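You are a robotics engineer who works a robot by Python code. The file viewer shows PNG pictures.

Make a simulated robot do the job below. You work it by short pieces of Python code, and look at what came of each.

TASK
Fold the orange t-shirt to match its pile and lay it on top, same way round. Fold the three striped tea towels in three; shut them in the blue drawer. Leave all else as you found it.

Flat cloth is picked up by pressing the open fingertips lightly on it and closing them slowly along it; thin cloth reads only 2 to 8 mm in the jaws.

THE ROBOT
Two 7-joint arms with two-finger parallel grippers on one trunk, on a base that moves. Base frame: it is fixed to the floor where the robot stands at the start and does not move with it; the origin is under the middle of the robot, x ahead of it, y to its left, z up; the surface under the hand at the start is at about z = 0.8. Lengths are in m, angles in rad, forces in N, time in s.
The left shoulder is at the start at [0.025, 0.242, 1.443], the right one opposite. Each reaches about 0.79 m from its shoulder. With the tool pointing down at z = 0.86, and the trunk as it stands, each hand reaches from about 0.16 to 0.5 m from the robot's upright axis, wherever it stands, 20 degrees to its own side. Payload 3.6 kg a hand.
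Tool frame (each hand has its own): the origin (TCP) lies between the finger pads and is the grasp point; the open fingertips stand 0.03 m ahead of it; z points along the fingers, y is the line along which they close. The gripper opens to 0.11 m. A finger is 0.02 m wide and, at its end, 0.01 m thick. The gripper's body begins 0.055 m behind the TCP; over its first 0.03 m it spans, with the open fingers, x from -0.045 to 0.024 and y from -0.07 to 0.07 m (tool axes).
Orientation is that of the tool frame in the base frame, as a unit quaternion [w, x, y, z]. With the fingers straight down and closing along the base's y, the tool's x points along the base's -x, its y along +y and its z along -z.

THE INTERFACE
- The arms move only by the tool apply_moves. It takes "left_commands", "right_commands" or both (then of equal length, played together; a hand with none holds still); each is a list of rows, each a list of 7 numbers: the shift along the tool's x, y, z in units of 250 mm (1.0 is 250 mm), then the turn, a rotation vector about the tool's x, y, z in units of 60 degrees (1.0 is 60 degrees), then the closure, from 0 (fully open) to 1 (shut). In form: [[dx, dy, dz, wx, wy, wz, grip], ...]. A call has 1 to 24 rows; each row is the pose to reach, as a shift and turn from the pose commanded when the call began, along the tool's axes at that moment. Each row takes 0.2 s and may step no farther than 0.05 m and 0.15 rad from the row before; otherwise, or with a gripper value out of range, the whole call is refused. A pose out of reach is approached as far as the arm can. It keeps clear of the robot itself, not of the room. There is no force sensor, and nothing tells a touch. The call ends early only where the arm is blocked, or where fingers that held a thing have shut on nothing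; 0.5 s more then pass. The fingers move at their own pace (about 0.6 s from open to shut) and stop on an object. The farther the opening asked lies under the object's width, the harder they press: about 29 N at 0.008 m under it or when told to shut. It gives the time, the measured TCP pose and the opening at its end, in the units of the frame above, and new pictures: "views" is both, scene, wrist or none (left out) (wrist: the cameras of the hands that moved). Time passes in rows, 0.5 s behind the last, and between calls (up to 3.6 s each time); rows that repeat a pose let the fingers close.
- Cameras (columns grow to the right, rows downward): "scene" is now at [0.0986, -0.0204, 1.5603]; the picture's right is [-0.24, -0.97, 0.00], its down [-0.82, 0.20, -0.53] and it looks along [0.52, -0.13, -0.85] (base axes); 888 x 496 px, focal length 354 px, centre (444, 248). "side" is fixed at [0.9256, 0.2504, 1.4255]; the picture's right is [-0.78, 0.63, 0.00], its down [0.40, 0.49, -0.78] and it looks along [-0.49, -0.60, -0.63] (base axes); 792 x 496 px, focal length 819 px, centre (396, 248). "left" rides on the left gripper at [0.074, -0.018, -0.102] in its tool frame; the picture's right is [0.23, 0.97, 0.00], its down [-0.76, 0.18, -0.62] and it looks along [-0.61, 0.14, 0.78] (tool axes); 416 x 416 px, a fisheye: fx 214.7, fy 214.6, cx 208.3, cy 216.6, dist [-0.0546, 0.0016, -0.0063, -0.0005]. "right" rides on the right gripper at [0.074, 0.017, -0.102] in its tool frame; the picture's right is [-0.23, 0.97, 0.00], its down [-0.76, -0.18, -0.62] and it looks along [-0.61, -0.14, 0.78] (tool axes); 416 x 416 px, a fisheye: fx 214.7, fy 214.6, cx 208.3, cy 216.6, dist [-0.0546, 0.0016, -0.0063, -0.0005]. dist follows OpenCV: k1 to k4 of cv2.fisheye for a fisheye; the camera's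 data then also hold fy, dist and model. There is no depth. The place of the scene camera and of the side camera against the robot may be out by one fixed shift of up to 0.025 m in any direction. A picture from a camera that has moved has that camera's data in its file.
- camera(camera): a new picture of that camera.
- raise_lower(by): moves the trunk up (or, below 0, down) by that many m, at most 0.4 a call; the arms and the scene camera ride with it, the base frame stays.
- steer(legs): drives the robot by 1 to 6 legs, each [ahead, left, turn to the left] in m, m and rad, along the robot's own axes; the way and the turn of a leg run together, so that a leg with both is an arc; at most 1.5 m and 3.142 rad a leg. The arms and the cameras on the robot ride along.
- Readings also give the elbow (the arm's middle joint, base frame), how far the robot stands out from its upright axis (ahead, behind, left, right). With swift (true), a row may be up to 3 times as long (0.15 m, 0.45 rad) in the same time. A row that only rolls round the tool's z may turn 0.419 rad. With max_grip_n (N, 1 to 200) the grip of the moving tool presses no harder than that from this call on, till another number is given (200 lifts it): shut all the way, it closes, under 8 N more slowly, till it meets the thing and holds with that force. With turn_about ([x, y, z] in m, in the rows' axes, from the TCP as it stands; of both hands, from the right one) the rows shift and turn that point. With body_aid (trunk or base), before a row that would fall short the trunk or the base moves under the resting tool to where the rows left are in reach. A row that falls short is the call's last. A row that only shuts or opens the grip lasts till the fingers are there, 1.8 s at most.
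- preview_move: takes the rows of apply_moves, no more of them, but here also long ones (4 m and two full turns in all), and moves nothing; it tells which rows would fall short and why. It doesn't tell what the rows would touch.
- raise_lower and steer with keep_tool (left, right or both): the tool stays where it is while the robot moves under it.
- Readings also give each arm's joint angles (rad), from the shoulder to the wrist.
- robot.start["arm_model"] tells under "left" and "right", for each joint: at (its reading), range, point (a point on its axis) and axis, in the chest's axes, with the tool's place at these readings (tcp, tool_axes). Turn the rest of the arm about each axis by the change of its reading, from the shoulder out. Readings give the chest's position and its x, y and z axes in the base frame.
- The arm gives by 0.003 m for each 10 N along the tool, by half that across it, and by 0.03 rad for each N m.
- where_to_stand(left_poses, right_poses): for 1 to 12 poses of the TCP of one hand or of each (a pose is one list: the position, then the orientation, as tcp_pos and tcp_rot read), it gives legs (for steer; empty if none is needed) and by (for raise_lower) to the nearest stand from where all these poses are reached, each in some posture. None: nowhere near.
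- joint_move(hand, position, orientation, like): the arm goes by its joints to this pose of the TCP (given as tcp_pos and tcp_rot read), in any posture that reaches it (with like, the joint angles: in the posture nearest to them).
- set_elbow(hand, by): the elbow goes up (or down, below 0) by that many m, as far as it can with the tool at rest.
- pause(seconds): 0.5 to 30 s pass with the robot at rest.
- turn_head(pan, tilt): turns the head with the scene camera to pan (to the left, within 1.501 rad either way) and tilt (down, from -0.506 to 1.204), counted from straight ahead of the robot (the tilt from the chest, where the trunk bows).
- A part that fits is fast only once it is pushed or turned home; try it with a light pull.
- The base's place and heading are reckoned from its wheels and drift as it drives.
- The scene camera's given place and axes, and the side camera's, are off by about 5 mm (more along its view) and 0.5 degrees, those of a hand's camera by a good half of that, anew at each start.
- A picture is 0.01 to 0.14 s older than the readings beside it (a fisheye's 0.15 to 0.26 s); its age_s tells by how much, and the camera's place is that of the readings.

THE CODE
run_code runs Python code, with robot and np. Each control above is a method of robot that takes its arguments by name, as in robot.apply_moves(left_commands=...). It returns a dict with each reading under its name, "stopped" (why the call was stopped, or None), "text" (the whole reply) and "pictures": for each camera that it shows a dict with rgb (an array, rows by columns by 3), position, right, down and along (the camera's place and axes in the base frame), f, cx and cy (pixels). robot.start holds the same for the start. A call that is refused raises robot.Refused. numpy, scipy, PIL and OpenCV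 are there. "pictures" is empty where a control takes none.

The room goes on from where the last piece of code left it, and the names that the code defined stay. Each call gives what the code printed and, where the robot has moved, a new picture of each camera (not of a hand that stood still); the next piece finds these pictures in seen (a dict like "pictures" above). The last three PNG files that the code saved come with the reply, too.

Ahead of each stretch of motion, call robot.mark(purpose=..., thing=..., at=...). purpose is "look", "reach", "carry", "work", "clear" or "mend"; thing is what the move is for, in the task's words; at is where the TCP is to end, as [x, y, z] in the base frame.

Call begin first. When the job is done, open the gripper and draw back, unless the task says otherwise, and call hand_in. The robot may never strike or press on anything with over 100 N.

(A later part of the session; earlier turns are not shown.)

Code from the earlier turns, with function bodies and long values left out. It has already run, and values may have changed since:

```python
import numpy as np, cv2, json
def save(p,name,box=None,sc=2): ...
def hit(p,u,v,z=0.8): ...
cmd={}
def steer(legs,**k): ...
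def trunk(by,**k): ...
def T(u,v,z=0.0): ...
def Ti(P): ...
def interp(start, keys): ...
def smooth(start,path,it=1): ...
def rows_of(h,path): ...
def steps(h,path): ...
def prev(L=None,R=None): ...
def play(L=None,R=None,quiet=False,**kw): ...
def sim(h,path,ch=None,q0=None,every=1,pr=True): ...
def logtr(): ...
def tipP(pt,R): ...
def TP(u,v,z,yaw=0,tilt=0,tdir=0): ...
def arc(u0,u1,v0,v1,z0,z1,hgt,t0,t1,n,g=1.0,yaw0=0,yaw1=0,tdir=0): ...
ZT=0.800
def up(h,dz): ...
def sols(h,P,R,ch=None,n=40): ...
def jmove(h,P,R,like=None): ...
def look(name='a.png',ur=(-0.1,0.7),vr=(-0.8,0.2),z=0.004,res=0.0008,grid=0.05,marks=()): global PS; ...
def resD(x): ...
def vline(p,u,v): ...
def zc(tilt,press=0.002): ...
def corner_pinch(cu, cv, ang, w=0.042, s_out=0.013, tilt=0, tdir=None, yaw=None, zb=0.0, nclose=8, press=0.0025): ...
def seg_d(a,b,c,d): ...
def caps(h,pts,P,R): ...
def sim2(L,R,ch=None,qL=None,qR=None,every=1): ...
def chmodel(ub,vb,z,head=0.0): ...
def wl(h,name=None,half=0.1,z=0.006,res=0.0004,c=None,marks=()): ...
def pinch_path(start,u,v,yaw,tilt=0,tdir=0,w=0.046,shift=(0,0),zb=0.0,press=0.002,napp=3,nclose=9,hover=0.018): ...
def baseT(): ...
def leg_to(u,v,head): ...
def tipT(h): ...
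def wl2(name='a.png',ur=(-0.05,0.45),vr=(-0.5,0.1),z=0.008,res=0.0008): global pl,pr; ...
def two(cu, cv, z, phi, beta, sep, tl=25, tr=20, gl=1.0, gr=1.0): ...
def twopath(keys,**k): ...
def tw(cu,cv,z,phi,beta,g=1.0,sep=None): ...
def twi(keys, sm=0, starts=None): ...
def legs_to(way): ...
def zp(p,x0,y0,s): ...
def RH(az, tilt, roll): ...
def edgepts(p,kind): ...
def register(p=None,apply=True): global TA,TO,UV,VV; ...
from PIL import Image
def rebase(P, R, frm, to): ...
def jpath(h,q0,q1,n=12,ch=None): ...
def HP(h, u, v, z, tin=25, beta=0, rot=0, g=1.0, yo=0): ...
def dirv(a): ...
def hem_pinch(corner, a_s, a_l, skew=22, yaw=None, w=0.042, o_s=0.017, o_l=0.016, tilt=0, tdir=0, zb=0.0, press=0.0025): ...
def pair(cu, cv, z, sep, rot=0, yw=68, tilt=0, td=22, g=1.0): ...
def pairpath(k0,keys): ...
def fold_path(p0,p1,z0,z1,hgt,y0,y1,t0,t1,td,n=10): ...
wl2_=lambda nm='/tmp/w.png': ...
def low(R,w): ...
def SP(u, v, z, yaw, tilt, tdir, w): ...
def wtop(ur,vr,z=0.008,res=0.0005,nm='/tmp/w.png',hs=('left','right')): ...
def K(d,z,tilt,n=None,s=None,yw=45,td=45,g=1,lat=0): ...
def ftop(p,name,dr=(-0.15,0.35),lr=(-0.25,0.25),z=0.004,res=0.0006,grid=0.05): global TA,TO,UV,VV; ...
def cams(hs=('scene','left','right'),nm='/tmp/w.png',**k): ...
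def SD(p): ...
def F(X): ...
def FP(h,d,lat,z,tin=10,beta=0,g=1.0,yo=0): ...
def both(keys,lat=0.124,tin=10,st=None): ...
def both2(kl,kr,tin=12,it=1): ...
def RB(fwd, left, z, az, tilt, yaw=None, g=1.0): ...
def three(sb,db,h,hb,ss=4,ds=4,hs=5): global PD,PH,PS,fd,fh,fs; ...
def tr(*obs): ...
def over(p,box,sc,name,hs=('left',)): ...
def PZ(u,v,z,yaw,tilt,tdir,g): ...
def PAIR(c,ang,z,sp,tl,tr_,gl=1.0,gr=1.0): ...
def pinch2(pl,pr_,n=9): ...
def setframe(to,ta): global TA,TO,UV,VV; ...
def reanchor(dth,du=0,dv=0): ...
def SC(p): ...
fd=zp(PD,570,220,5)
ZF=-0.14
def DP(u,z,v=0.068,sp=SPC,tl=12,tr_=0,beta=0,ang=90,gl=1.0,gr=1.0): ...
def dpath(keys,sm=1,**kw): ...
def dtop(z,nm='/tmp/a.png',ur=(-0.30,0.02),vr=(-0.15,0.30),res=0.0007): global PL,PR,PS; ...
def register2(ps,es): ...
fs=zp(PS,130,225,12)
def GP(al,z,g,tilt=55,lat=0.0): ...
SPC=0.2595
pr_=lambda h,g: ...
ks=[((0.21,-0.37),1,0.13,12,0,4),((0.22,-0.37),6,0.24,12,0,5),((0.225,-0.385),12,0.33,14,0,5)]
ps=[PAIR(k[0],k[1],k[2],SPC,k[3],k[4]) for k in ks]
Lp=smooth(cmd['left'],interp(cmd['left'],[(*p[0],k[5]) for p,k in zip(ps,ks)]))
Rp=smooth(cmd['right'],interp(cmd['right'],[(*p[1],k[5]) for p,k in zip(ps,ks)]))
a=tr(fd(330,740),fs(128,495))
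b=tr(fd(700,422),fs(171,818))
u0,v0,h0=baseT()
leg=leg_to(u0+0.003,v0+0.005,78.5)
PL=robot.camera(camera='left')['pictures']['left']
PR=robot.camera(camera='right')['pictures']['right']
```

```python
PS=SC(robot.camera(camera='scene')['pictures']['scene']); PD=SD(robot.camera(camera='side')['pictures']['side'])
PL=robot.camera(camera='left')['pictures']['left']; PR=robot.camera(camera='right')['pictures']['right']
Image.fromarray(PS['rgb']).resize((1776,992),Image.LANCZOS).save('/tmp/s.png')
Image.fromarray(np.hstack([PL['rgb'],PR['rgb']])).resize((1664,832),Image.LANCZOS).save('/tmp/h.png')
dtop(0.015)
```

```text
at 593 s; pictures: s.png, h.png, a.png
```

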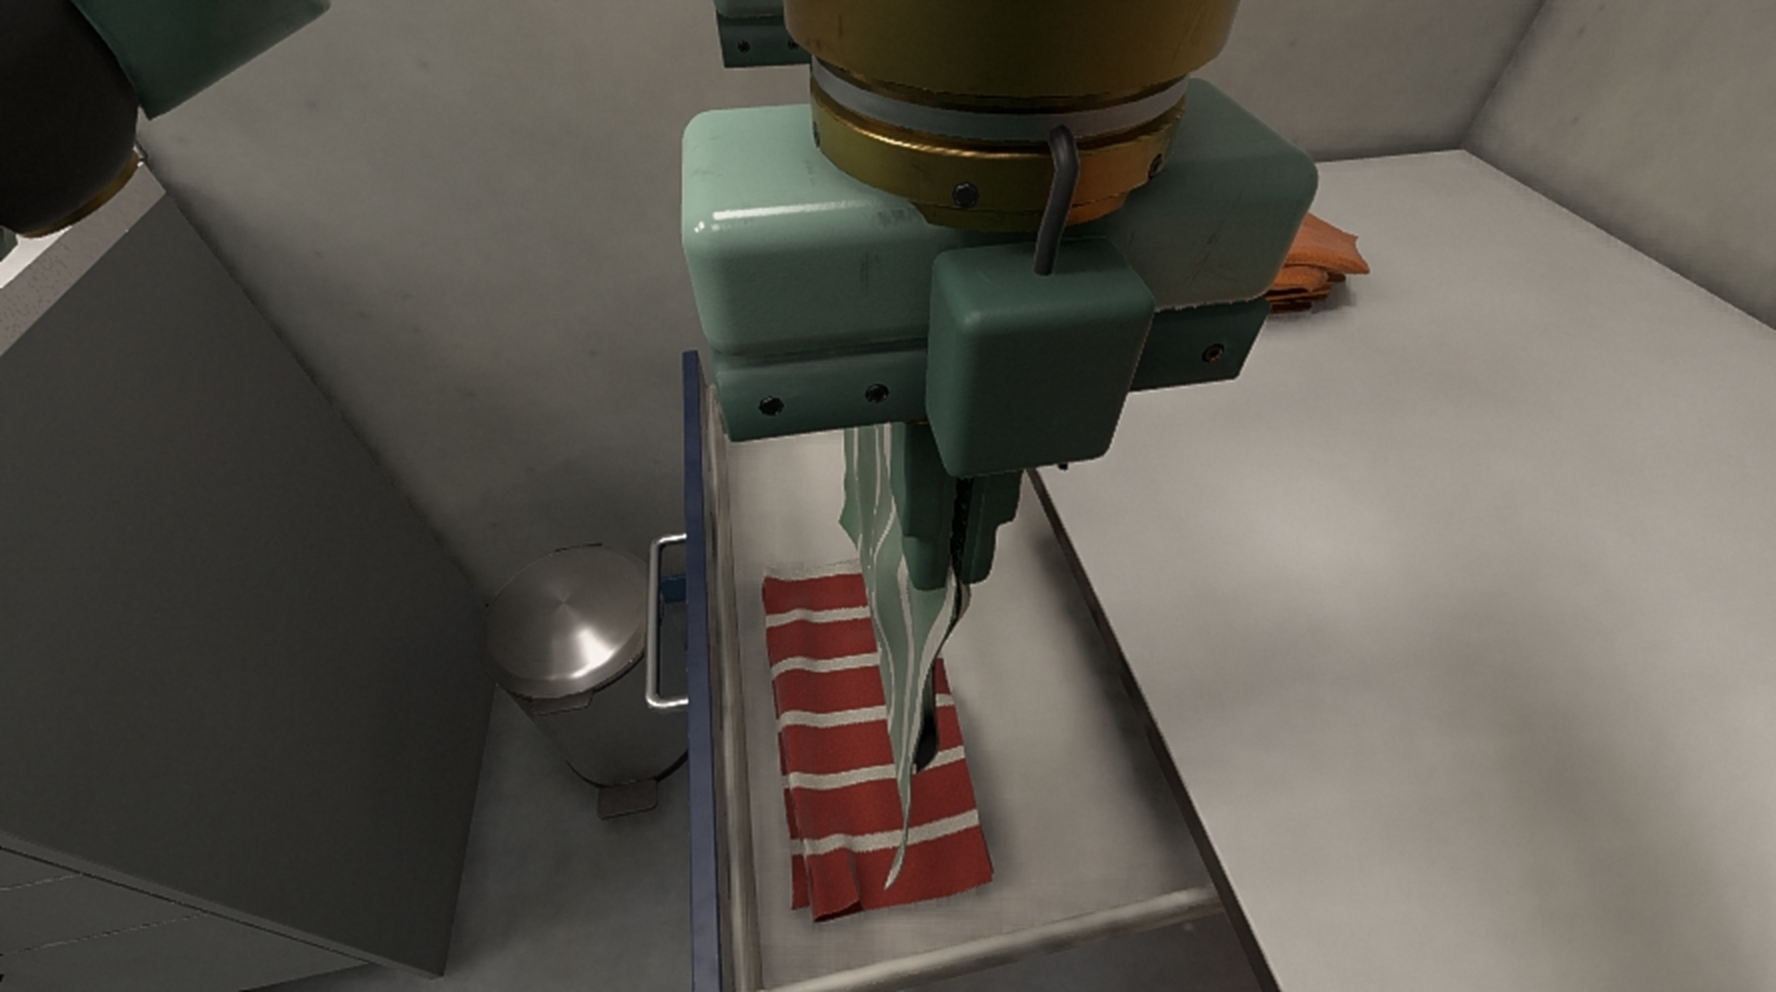

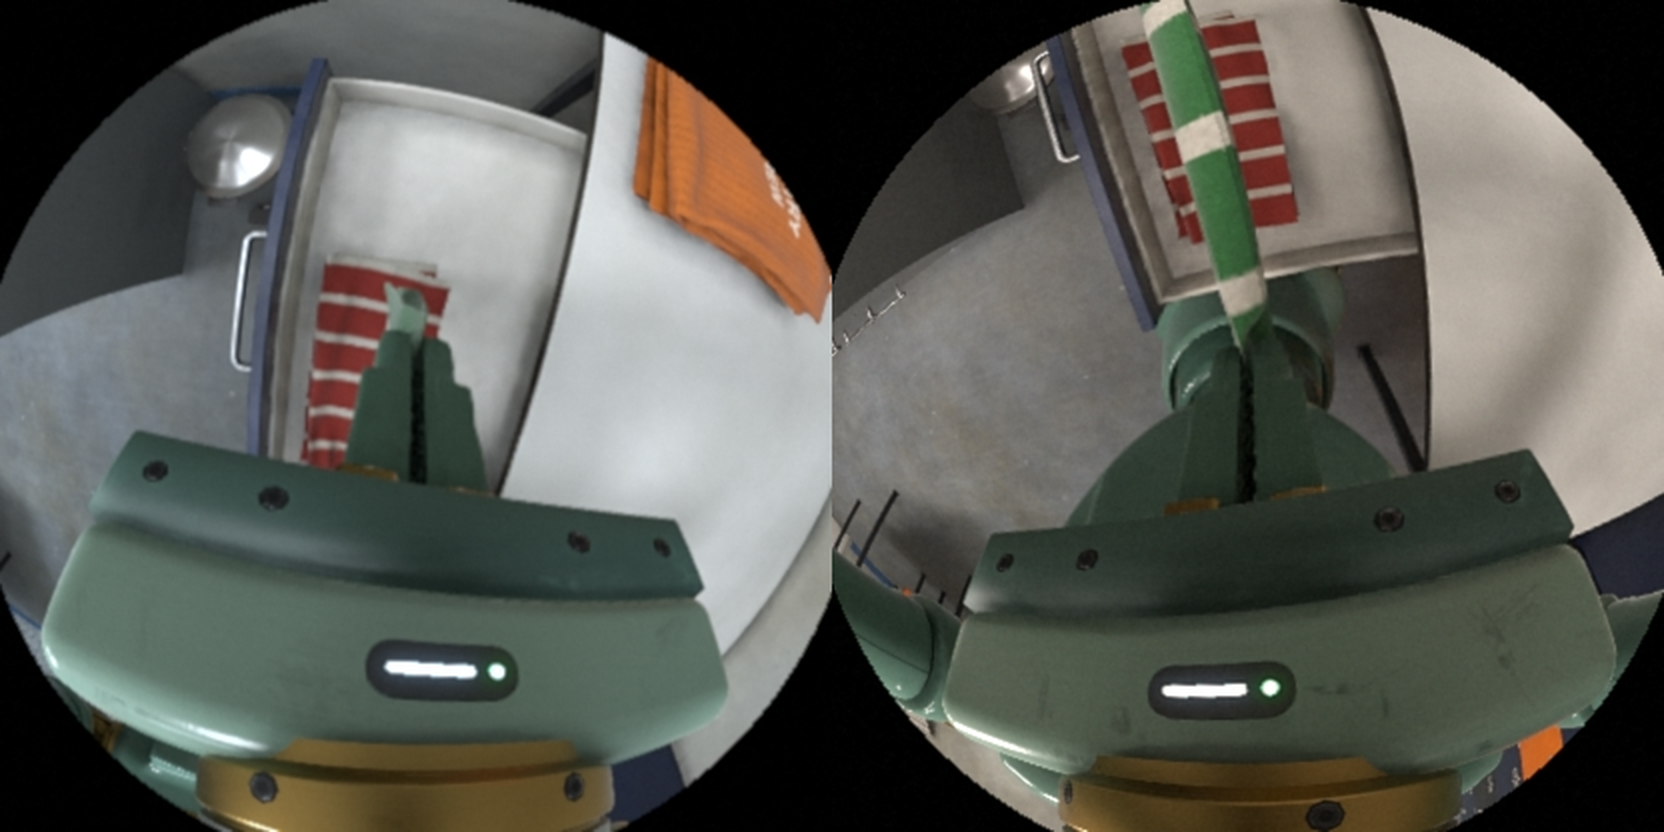

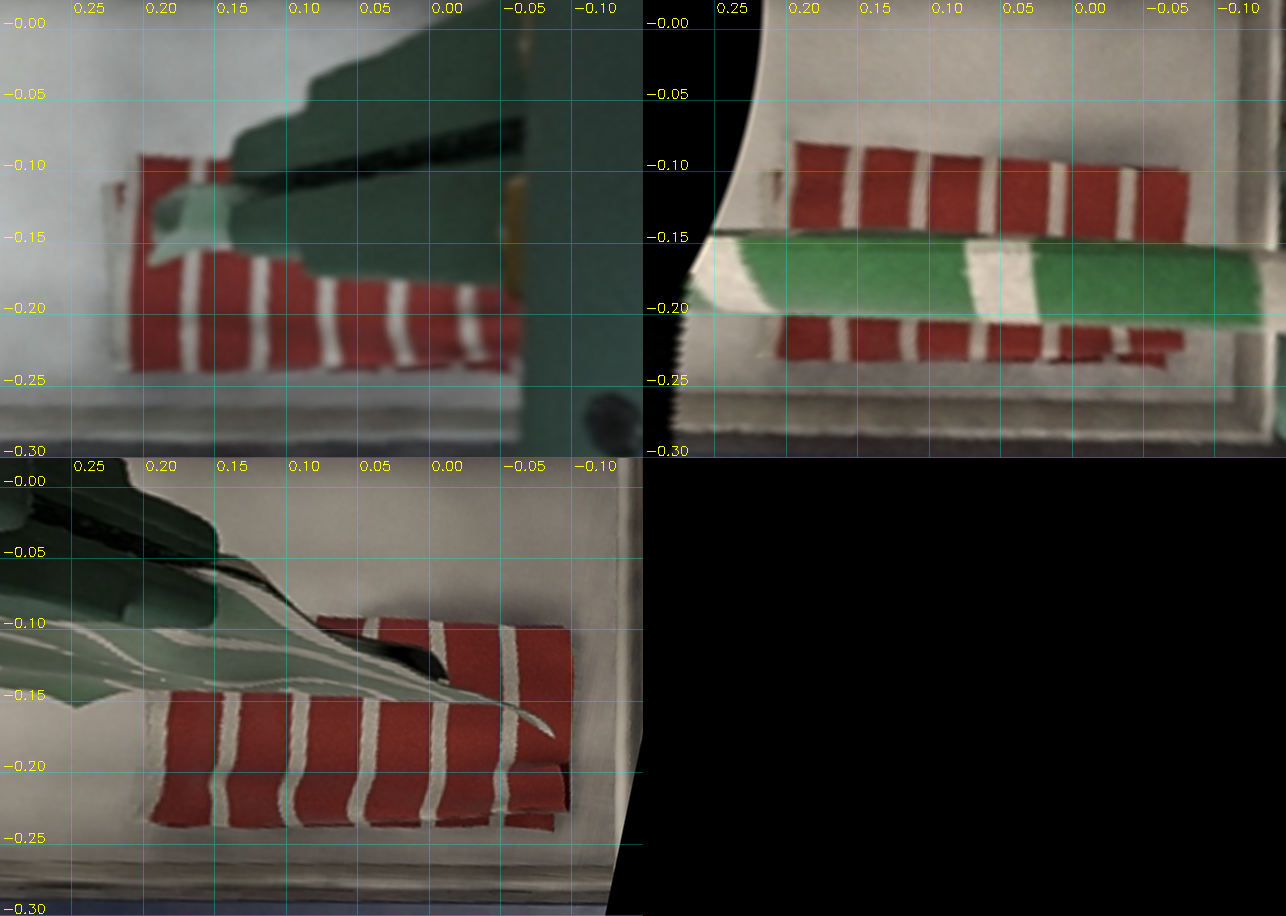

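```python
robot.mark(purpose='work',thing='green striped tea towel',at=list(T(-0.112,0.068,ZF+0.228+0.03)))
L,R=dpath([(-0.222,0.335,7),(-0.222,0.315,2),(-0.208,0.298,2),(-0.17,0.277,3),(-0.14,0.252,2),(-0.112,0.225,2)],sp=SPC,v=0.066)
if prev(L,R):
    play(L,R); dtop(0.02)
    Image.fromarray(PS['rgb']).resize((1776,992),Image.LANCZOS).save('/tmp/s.png')
```

```text
left 18 steps [0.019 0.006]
right 18 steps [0.019 0.004]
every row is in reach
t 596.9 stopped None base [0.1671, -0.4265, 1.4] chest [0.1798, -0.3474, 1.1135] pitch 12.8 trunk [-0.227, 0.536] out [0.67, 0.29, 0.3, 0.4]
  left [0.2728 0.1625 0.9148] err mm [ 0.1  1.  -1.6] rot err 0.006 w 0.0023 elbow [0.0059, 0.017, 1.07] q [1.649, 0.065, -1.37, 1.223, 1.831, -2.018, -1.155]
  right [ 0.2825 -0.0911  0.9147] err mm [-0.4  0.4 -0.3] rot err 0.003 w 0.0026 elbow [0.5721, -0.095, 1.1191] q [1.833, 0.424, -1.623, 2.258, 2.152, -1.838, -0.942]
at 597 s; pictures: scene, right, left, side, a.png, s.png
```

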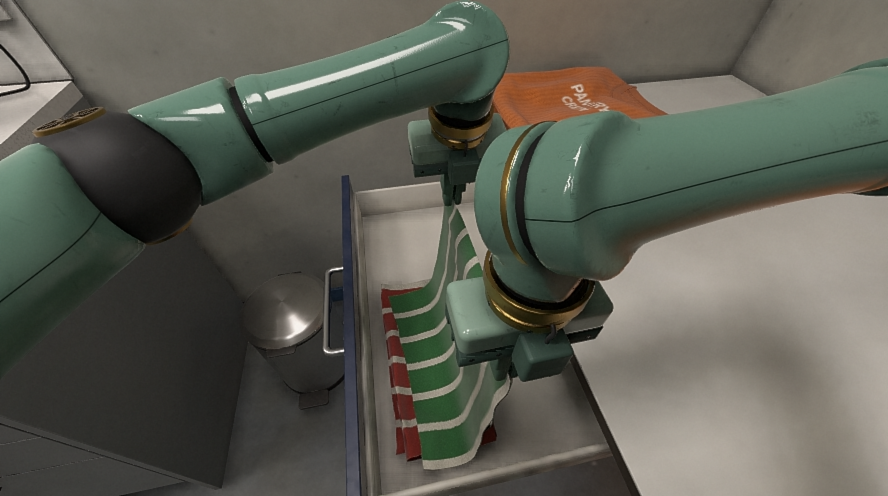

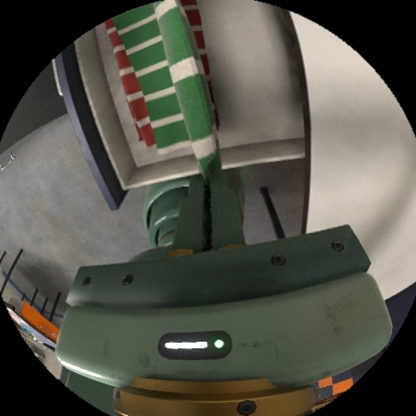

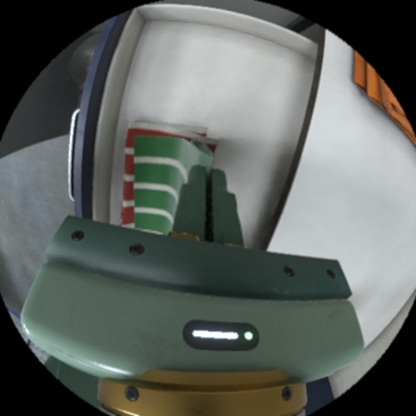

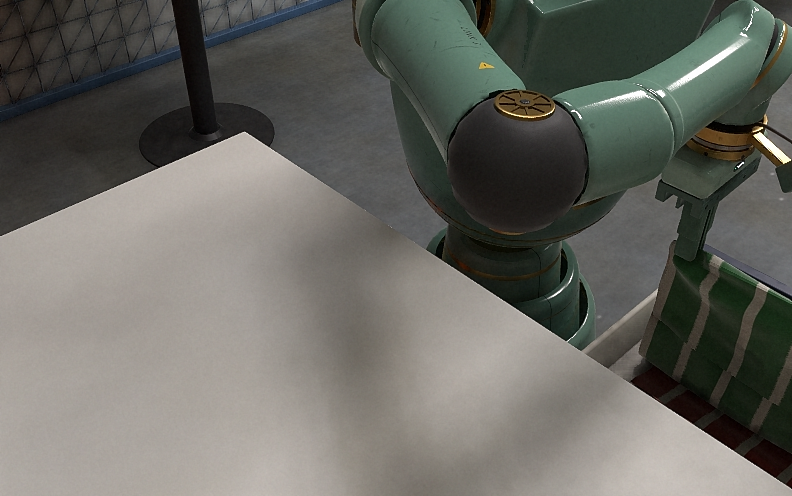

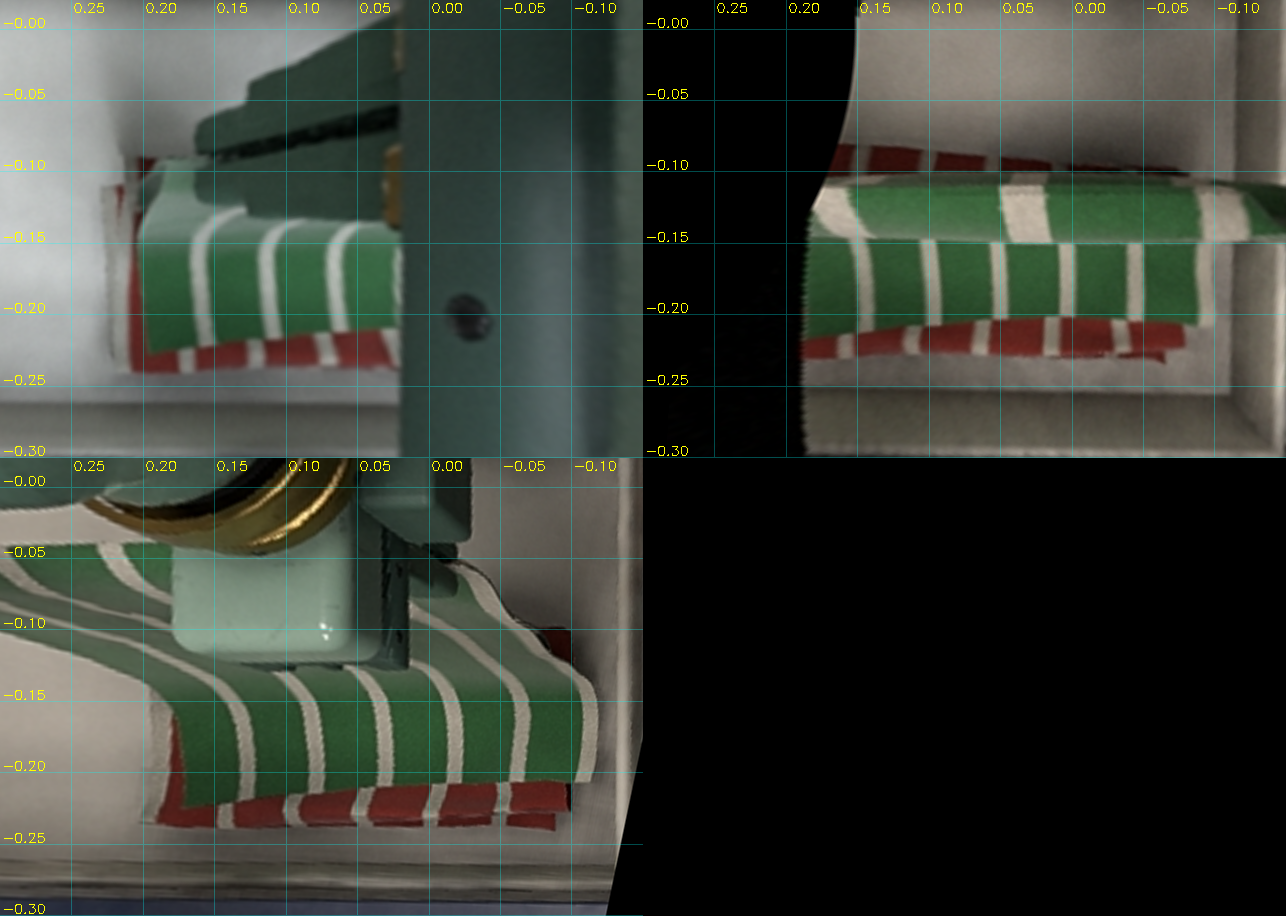

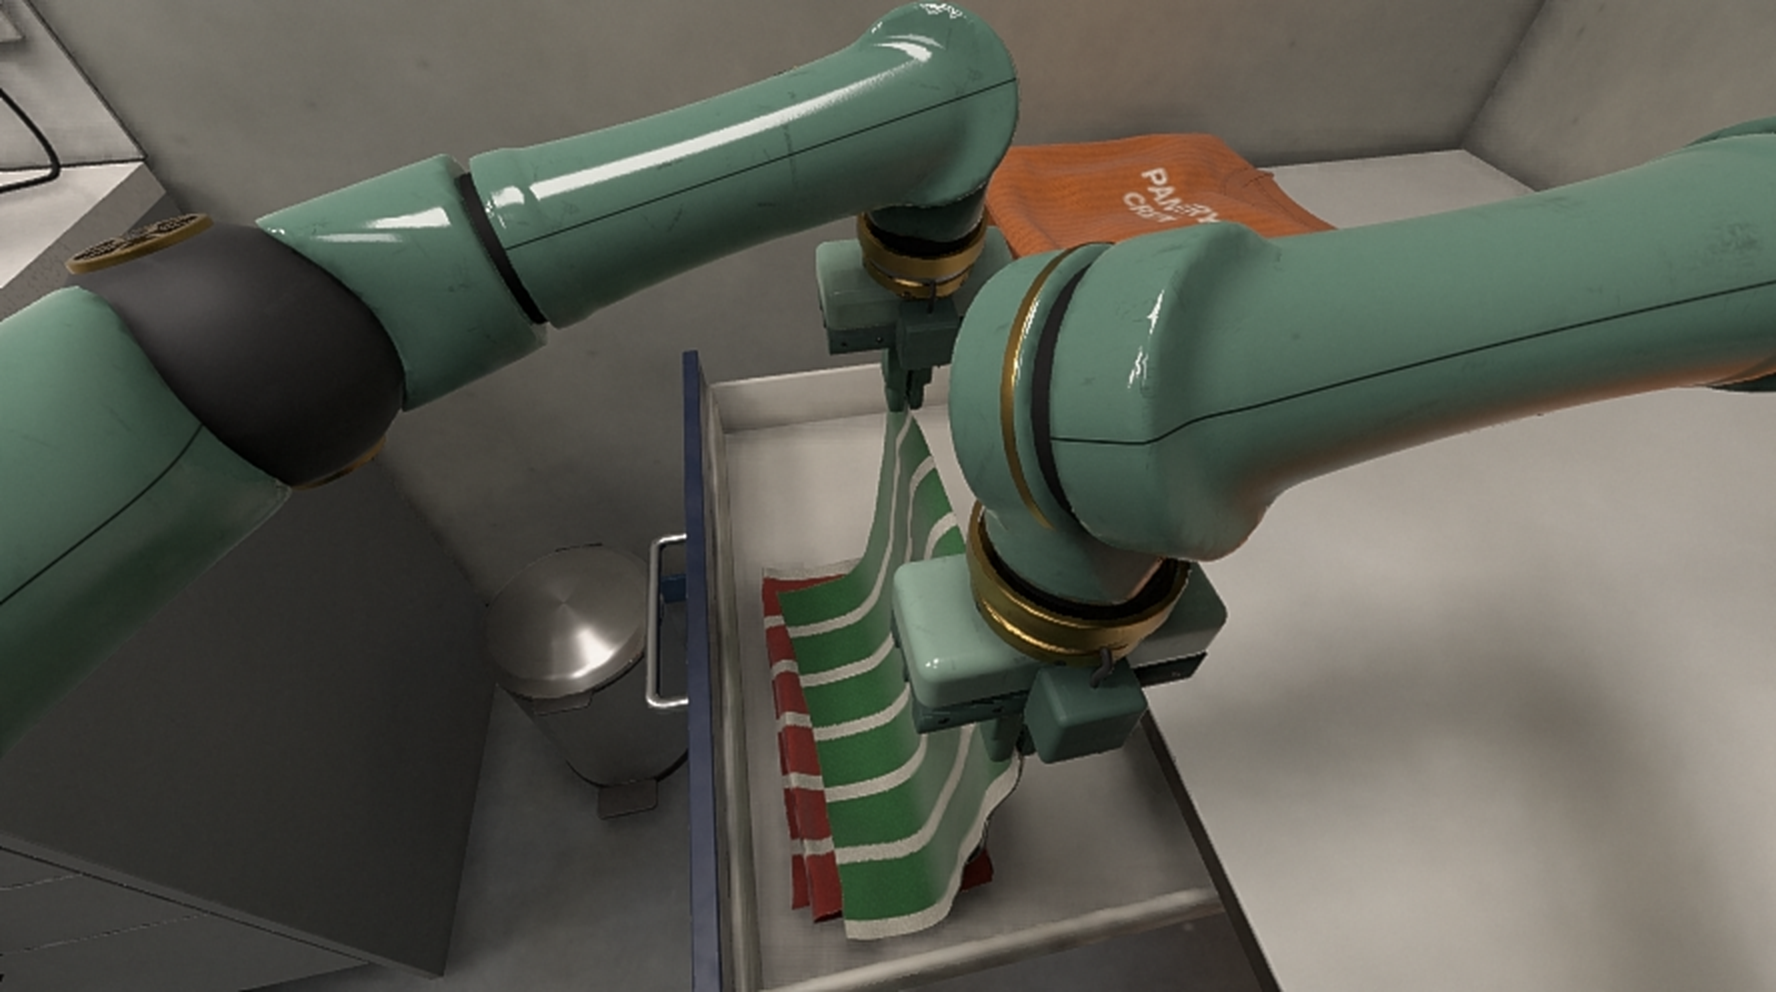

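```python
U0=-0.216
robot.mark(purpose='work',thing='green striped tea towel',at=list(T(U0+0.018,0.062,ZF+0.043+0.03)))
A=dict(ang=93)
keys=[(U0+0.14,0.2,2,dict(ang=91.5)),(U0+0.172,0.181,3,A),(U0+0.165,0.178,1,A),(U0+0.146,0.172,2,A),(U0+0.105,0.133,3,dict(ang=93,beta=-3)),(U0+0.055,0.085,4,dict(ang=93,beta=-9)),(U0+0.03,0.058,3,dict(ang=93,beta=-12))]
L,R=dpath(keys,sp=SPC,v=0.064)
if prev(L,R):
    play(L,R); dtop(0.025)
    Image.fromarray(PS['rgb']).resize((1776,992),Image.LANCZOS).save('/tmp/s.png')
```

```text
left 18 steps [0.021 0.026]
right 18 steps [0.023 0.026]
every row is in reach
t 601.1 stopped None base [0.1671, -0.4265, 1.398] chest [0.1799, -0.3476, 1.1139] pitch 12.8 trunk [-0.227, 0.536] out [0.65, 0.29, 0.32, 0.38]
  left [0.1993 0.1572 0.7472] err mm [ 0.8  0.8 -1.5] rot err 0.004 w 0.0023 elbow [-0.016, -0.0019, 0.987] q [1.388, 0.124, -1.529, 1.159, 1.539, -1.88, -1.222]
  right [ 0.2212 -0.096   0.7466] err mm [-0.9 -0.2 -0.7] rot err 0.002 w 0.0026 elbow [0.5479, -0.1291, 0.9538] q [1.26, 0.363, -1.667, 2.042, 1.489, -1.604, -1.222]
at 601 s; pictures: scene, right, left, side, a.png, s.png
```

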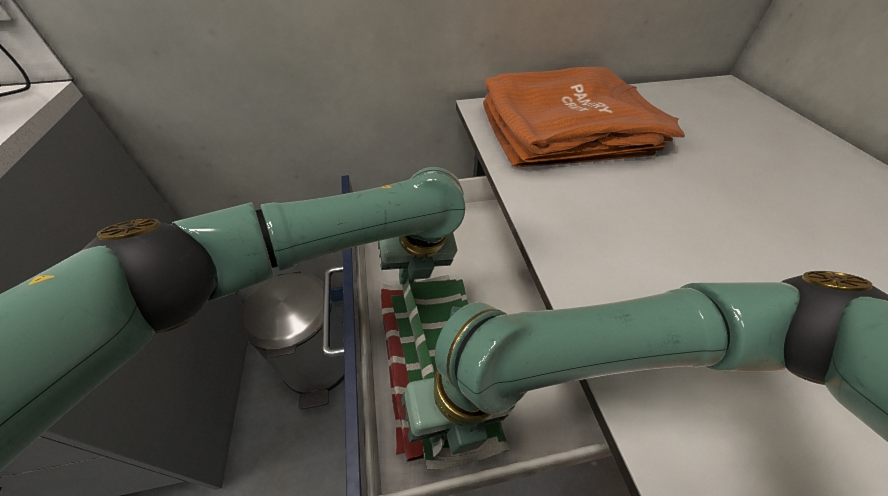

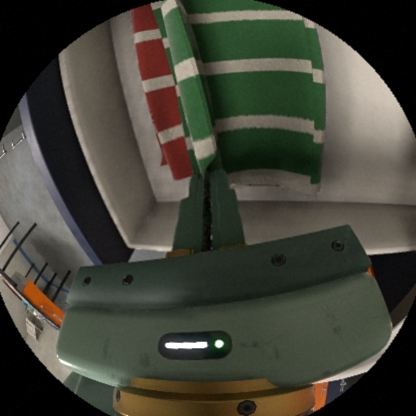

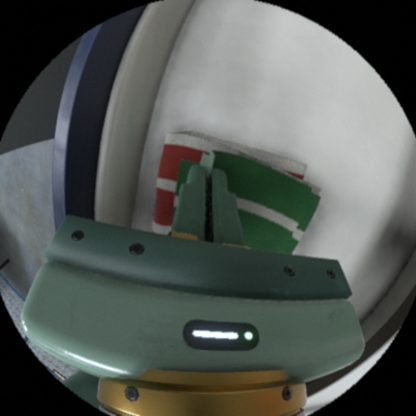

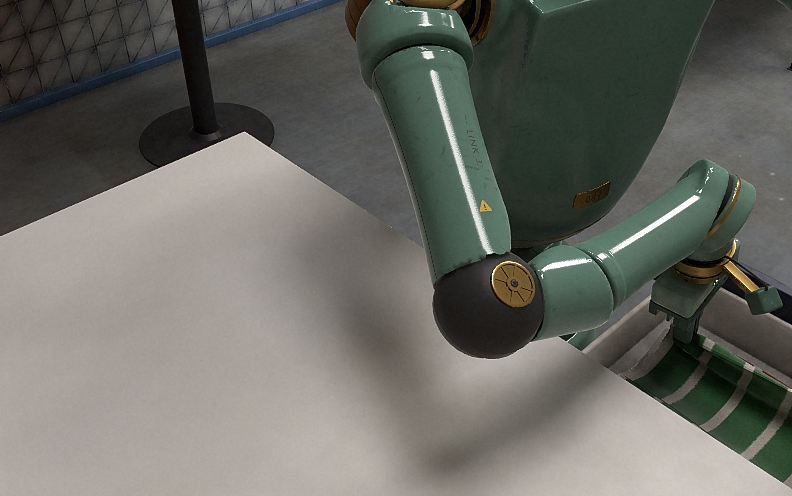

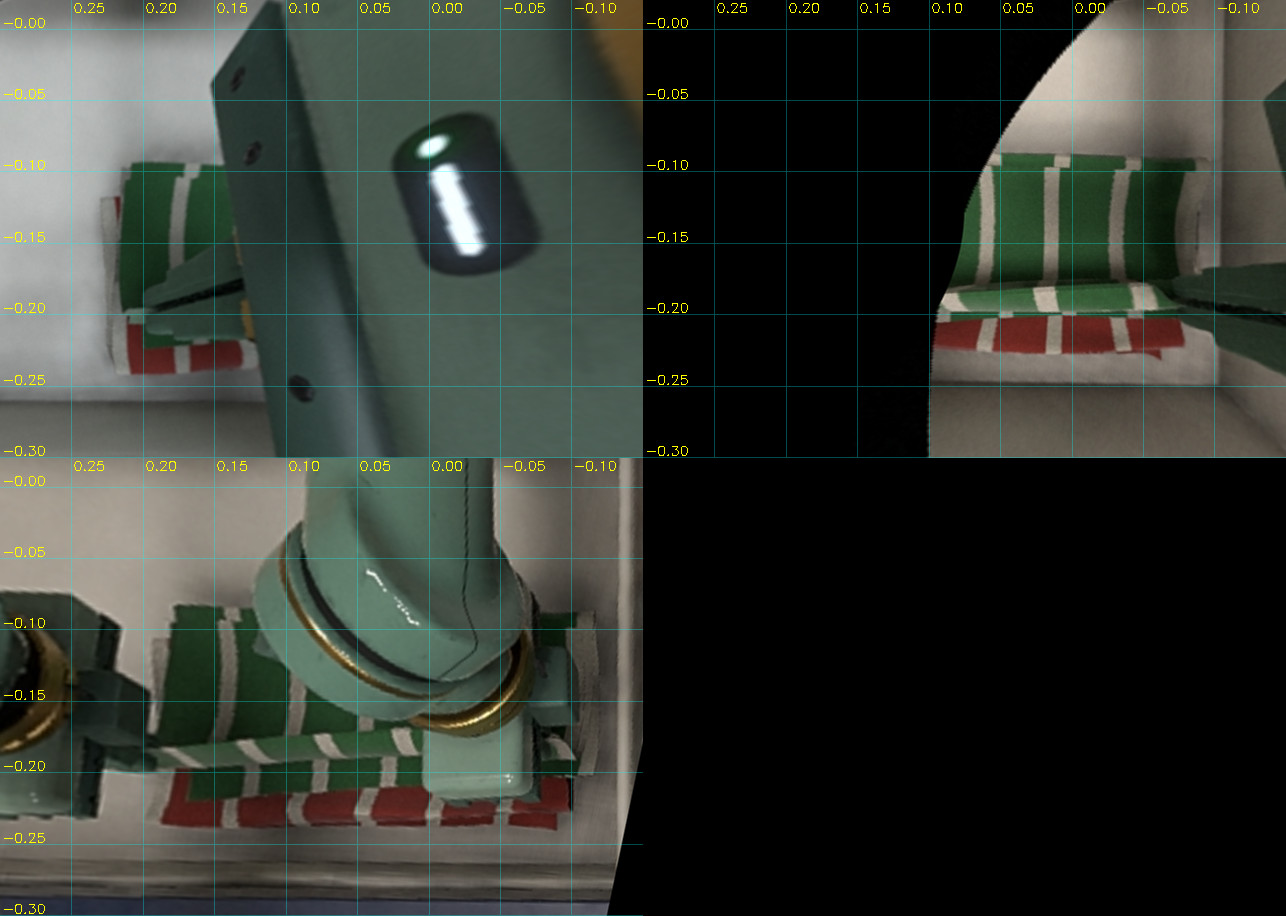

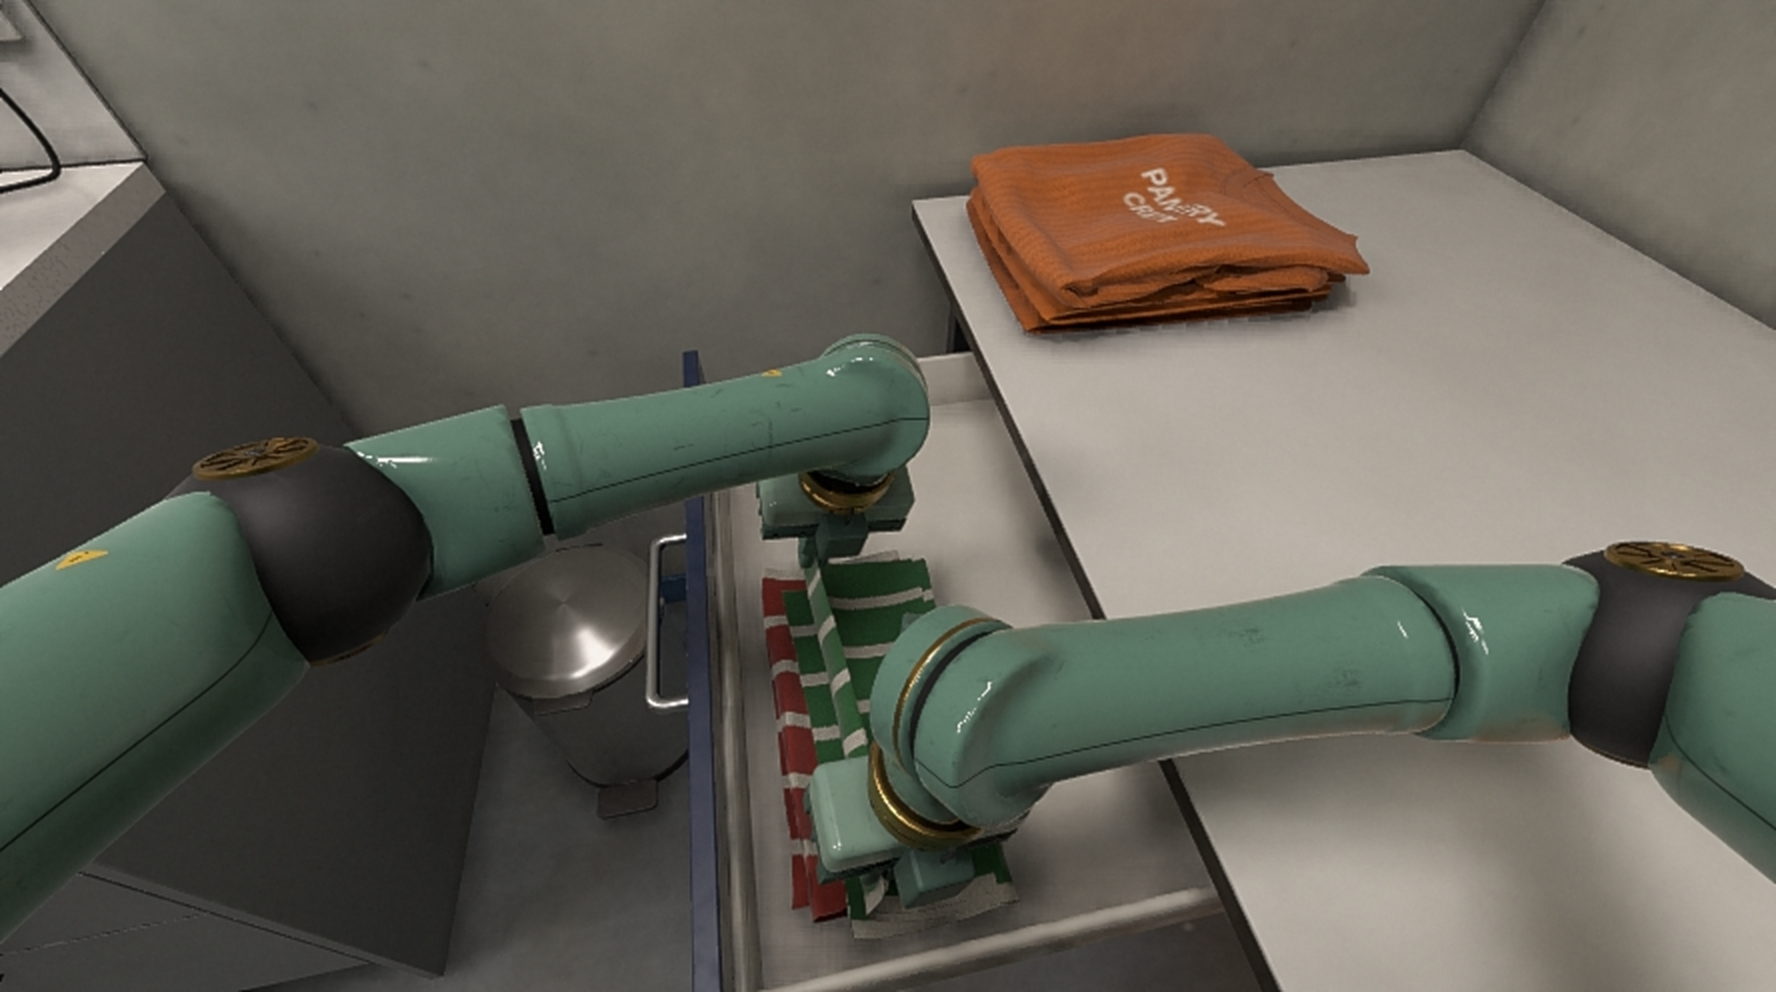

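```python
three((380,390,530,490),(600,300,792,470),'right',(130,0,350,220),ss=8,ds=6,hs=5)
```

```text
at 601 s; pictures: s.png, d.png, h.png
```

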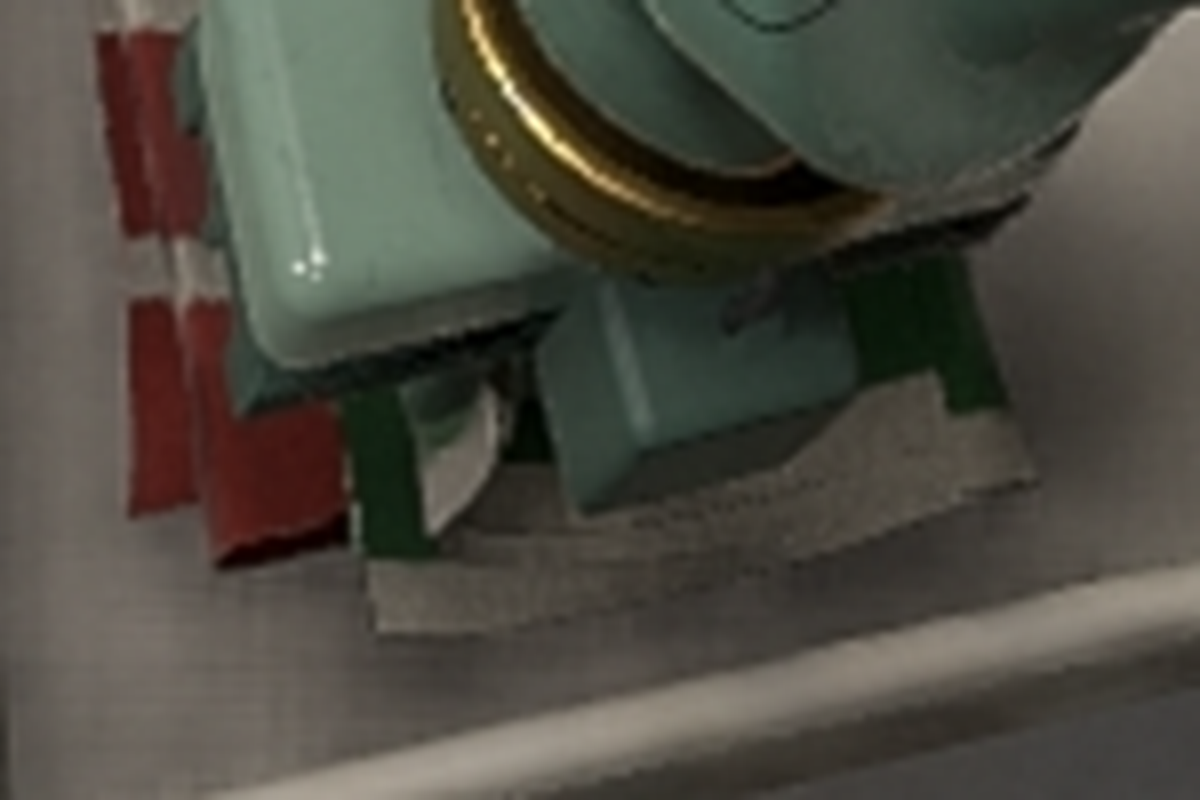

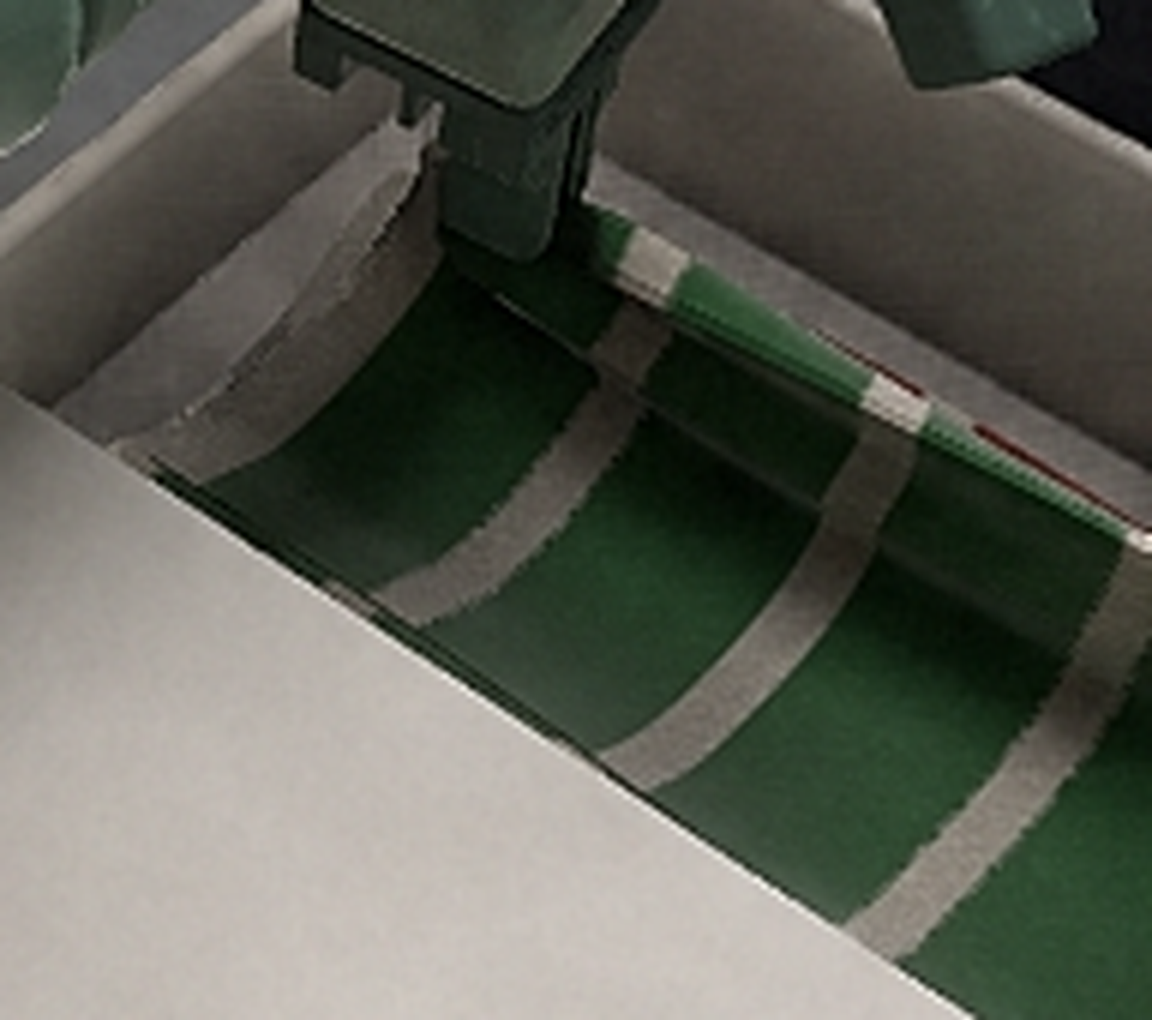

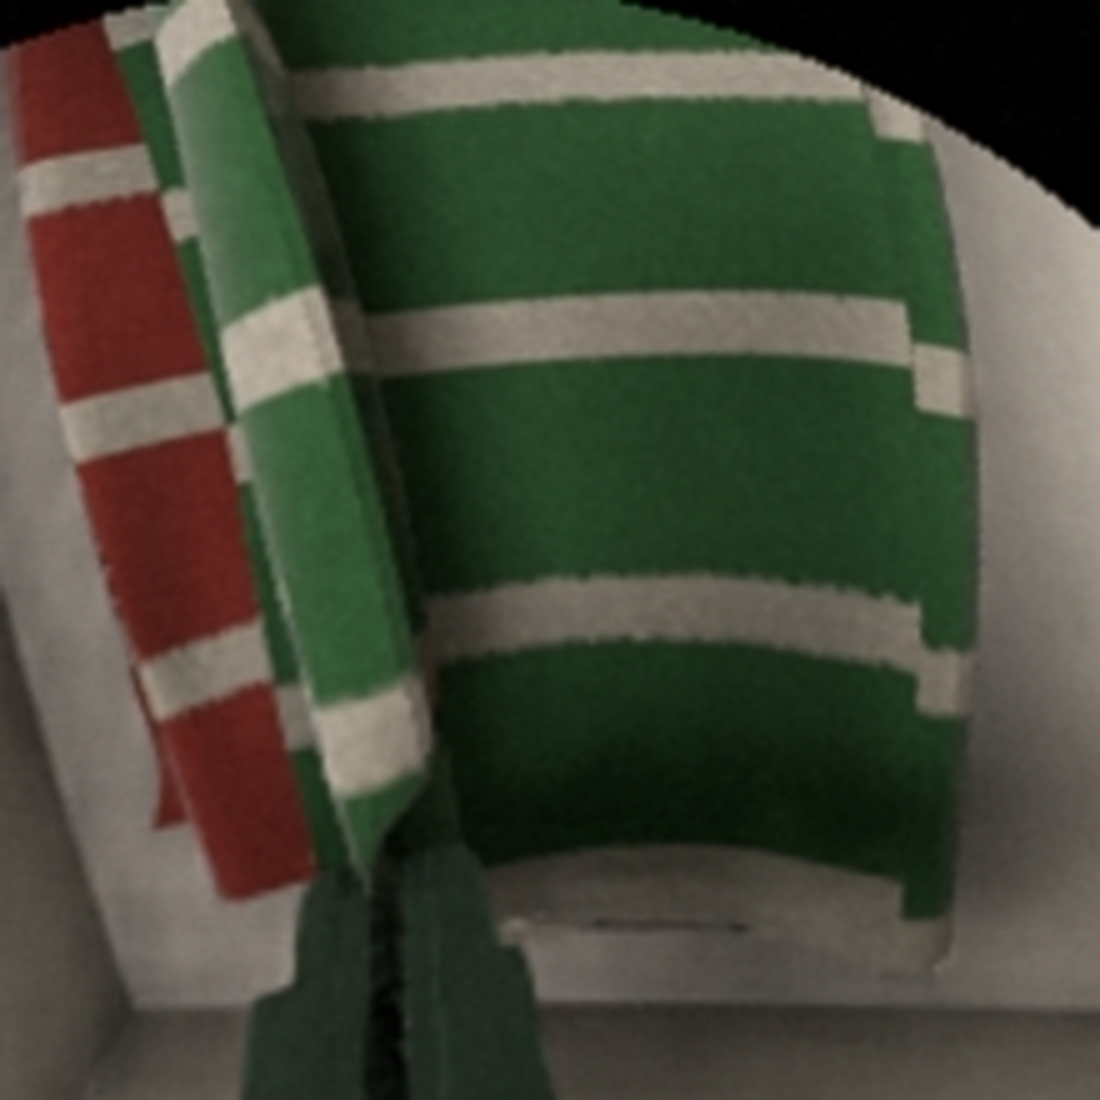

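```python
for nm,o in dict(crease=(fs(1005,408),fh(948,918)),flap=(fs(940,372),fh(903,882)),flap2=(fs(948,413),fh(903,918)),red=(fs(220,568),fh(225,900))).items():
    print(nm,end=' '); X=tr(*o); print('   above floor',round(X[2]-ZF,3))
for z in (0.01,0.02,0.03):
    print(z,Ti(hit(*fs(368,558),z=ZT+ZF+z)).round(3),Ti(hit(*fs(378,632),z=ZT+ZF+z)).round(3))
print(tipT('right'),tipT('left'))
```

```text
crease [-0.084 -0.1   -0.138] [0.0001 0.0001]
   above floor 0.002
flap [-0.094 -0.092 -0.138] [0.0002 0.0002]
   above floor 0.002
flap2 [-0.094 -0.099 -0.136] [0.0003 0.0003]
   above floor 0.004
red [-0.231 -0.093 -0.139] [0.0037 0.0037]
   above floor 0.001
0.01 [-0.201 -0.101 -0.13 ] [-0.202 -0.112 -0.13 ]
0.02 [-0.201 -0.103 -0.12 ] [-0.201 -0.114 -0.12 ]
0.03 [-0.201 -0.105 -0.11 ] [-0.201 -0.116 -0.11 ]
[-0.17920941 -0.06557218 -0.082     ] [-0.19279059  0.19357218 -0.07992088]
at 601 s; pictures: none, as the robot has not moved
```

```python
def DQ(uf,zf,un,zn,beta=0,g=1.0,v=0.064,sp=None):
    sp=sp or SPC; ang=90+np.degrees(np.arcsin((un-uf)/sp))
    a=DP((uf+un)/2,zf,v=v,sp=sp,beta=beta,ang=ang,gl=g,gr=g)[0]; b=DP((uf+un)/2,zn,v=v,sp=sp,beta=beta,ang=ang,gl=g,gr=g)[1]
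    return a,b
def qpath(keys,Uf,Un,S,sm=1,**kw):
    ps=[DQ(Uf+k[0],S+k[1],Un+k[2],S+k[3],beta=k[4],g=(k[6] if len(k)>6 else 1.0),**kw) for k in keys]
    return (smooth(cmd['left'],interp(cmd['left'],[(*p[0],k[5]) for p,k in zip(ps,keys)]),sm),smooth(cmd['right'],interp(cmd['right'],[(*p[1],k[5]) for p,k in zip(ps,keys)]),sm))
Uf,Un,S0=-0.221,-0.203,0.018
keys=[(0.06,0.08,0.06,0.08,-8,2),(0.115,0.135,0.115,0.13,-2,3),(0.158,0.16,0.16,0.148,0,3),(0.152,0.149,0.155,0.132,0,2),(0.105,0.102,0.11,0.087,-3,3),(0.06,0.058,0.065,0.046,-9,3),(0.035,0.036,0.04,0.03,-12,2)]
robot.mark(purpose='mend',thing='green striped tea towel',at=list(T(-0.175,0.064,ZF+0.08)))
L,R=qpath(keys,Uf,Un,S0)
if prev(L,R):
    play(L,R); dtop(0.02)
    save(PS,'/tmp/s.png',(330,240,570,496),4)
```

```text
left 18 steps [0.025 0.036]
right 18 steps [0.026 0.036]
every row is in reach
t 605.2 stopped None base [0.1671, -0.4265, 1.398] chest [0.1801, -0.3474, 1.1134] pitch 12.8 trunk [-0.227, 0.536] out [0.65, 0.29, 0.3, 0.4]
  left [0.2064 0.1575 0.7427] err mm [ 0.9  1.2 -2. ] rot err 0.007 w 0.0023 elbow [-0.0052, -0.005, 0.9831] q [1.374, 0.089, -1.51, 1.108, 1.522, -1.888, -1.197]
  right [ 0.2376 -0.0945  0.7366] err mm [-0.6  0.3 -0.7] rot err 0.003 w 0.0026 elbow [0.5611, -0.1388, 0.949] q [1.234, 0.414, -1.66, 2.046, 1.463, -1.587, -1.311]
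at 605 s; pictures: scene, right, left, side, a.png, s.png
```

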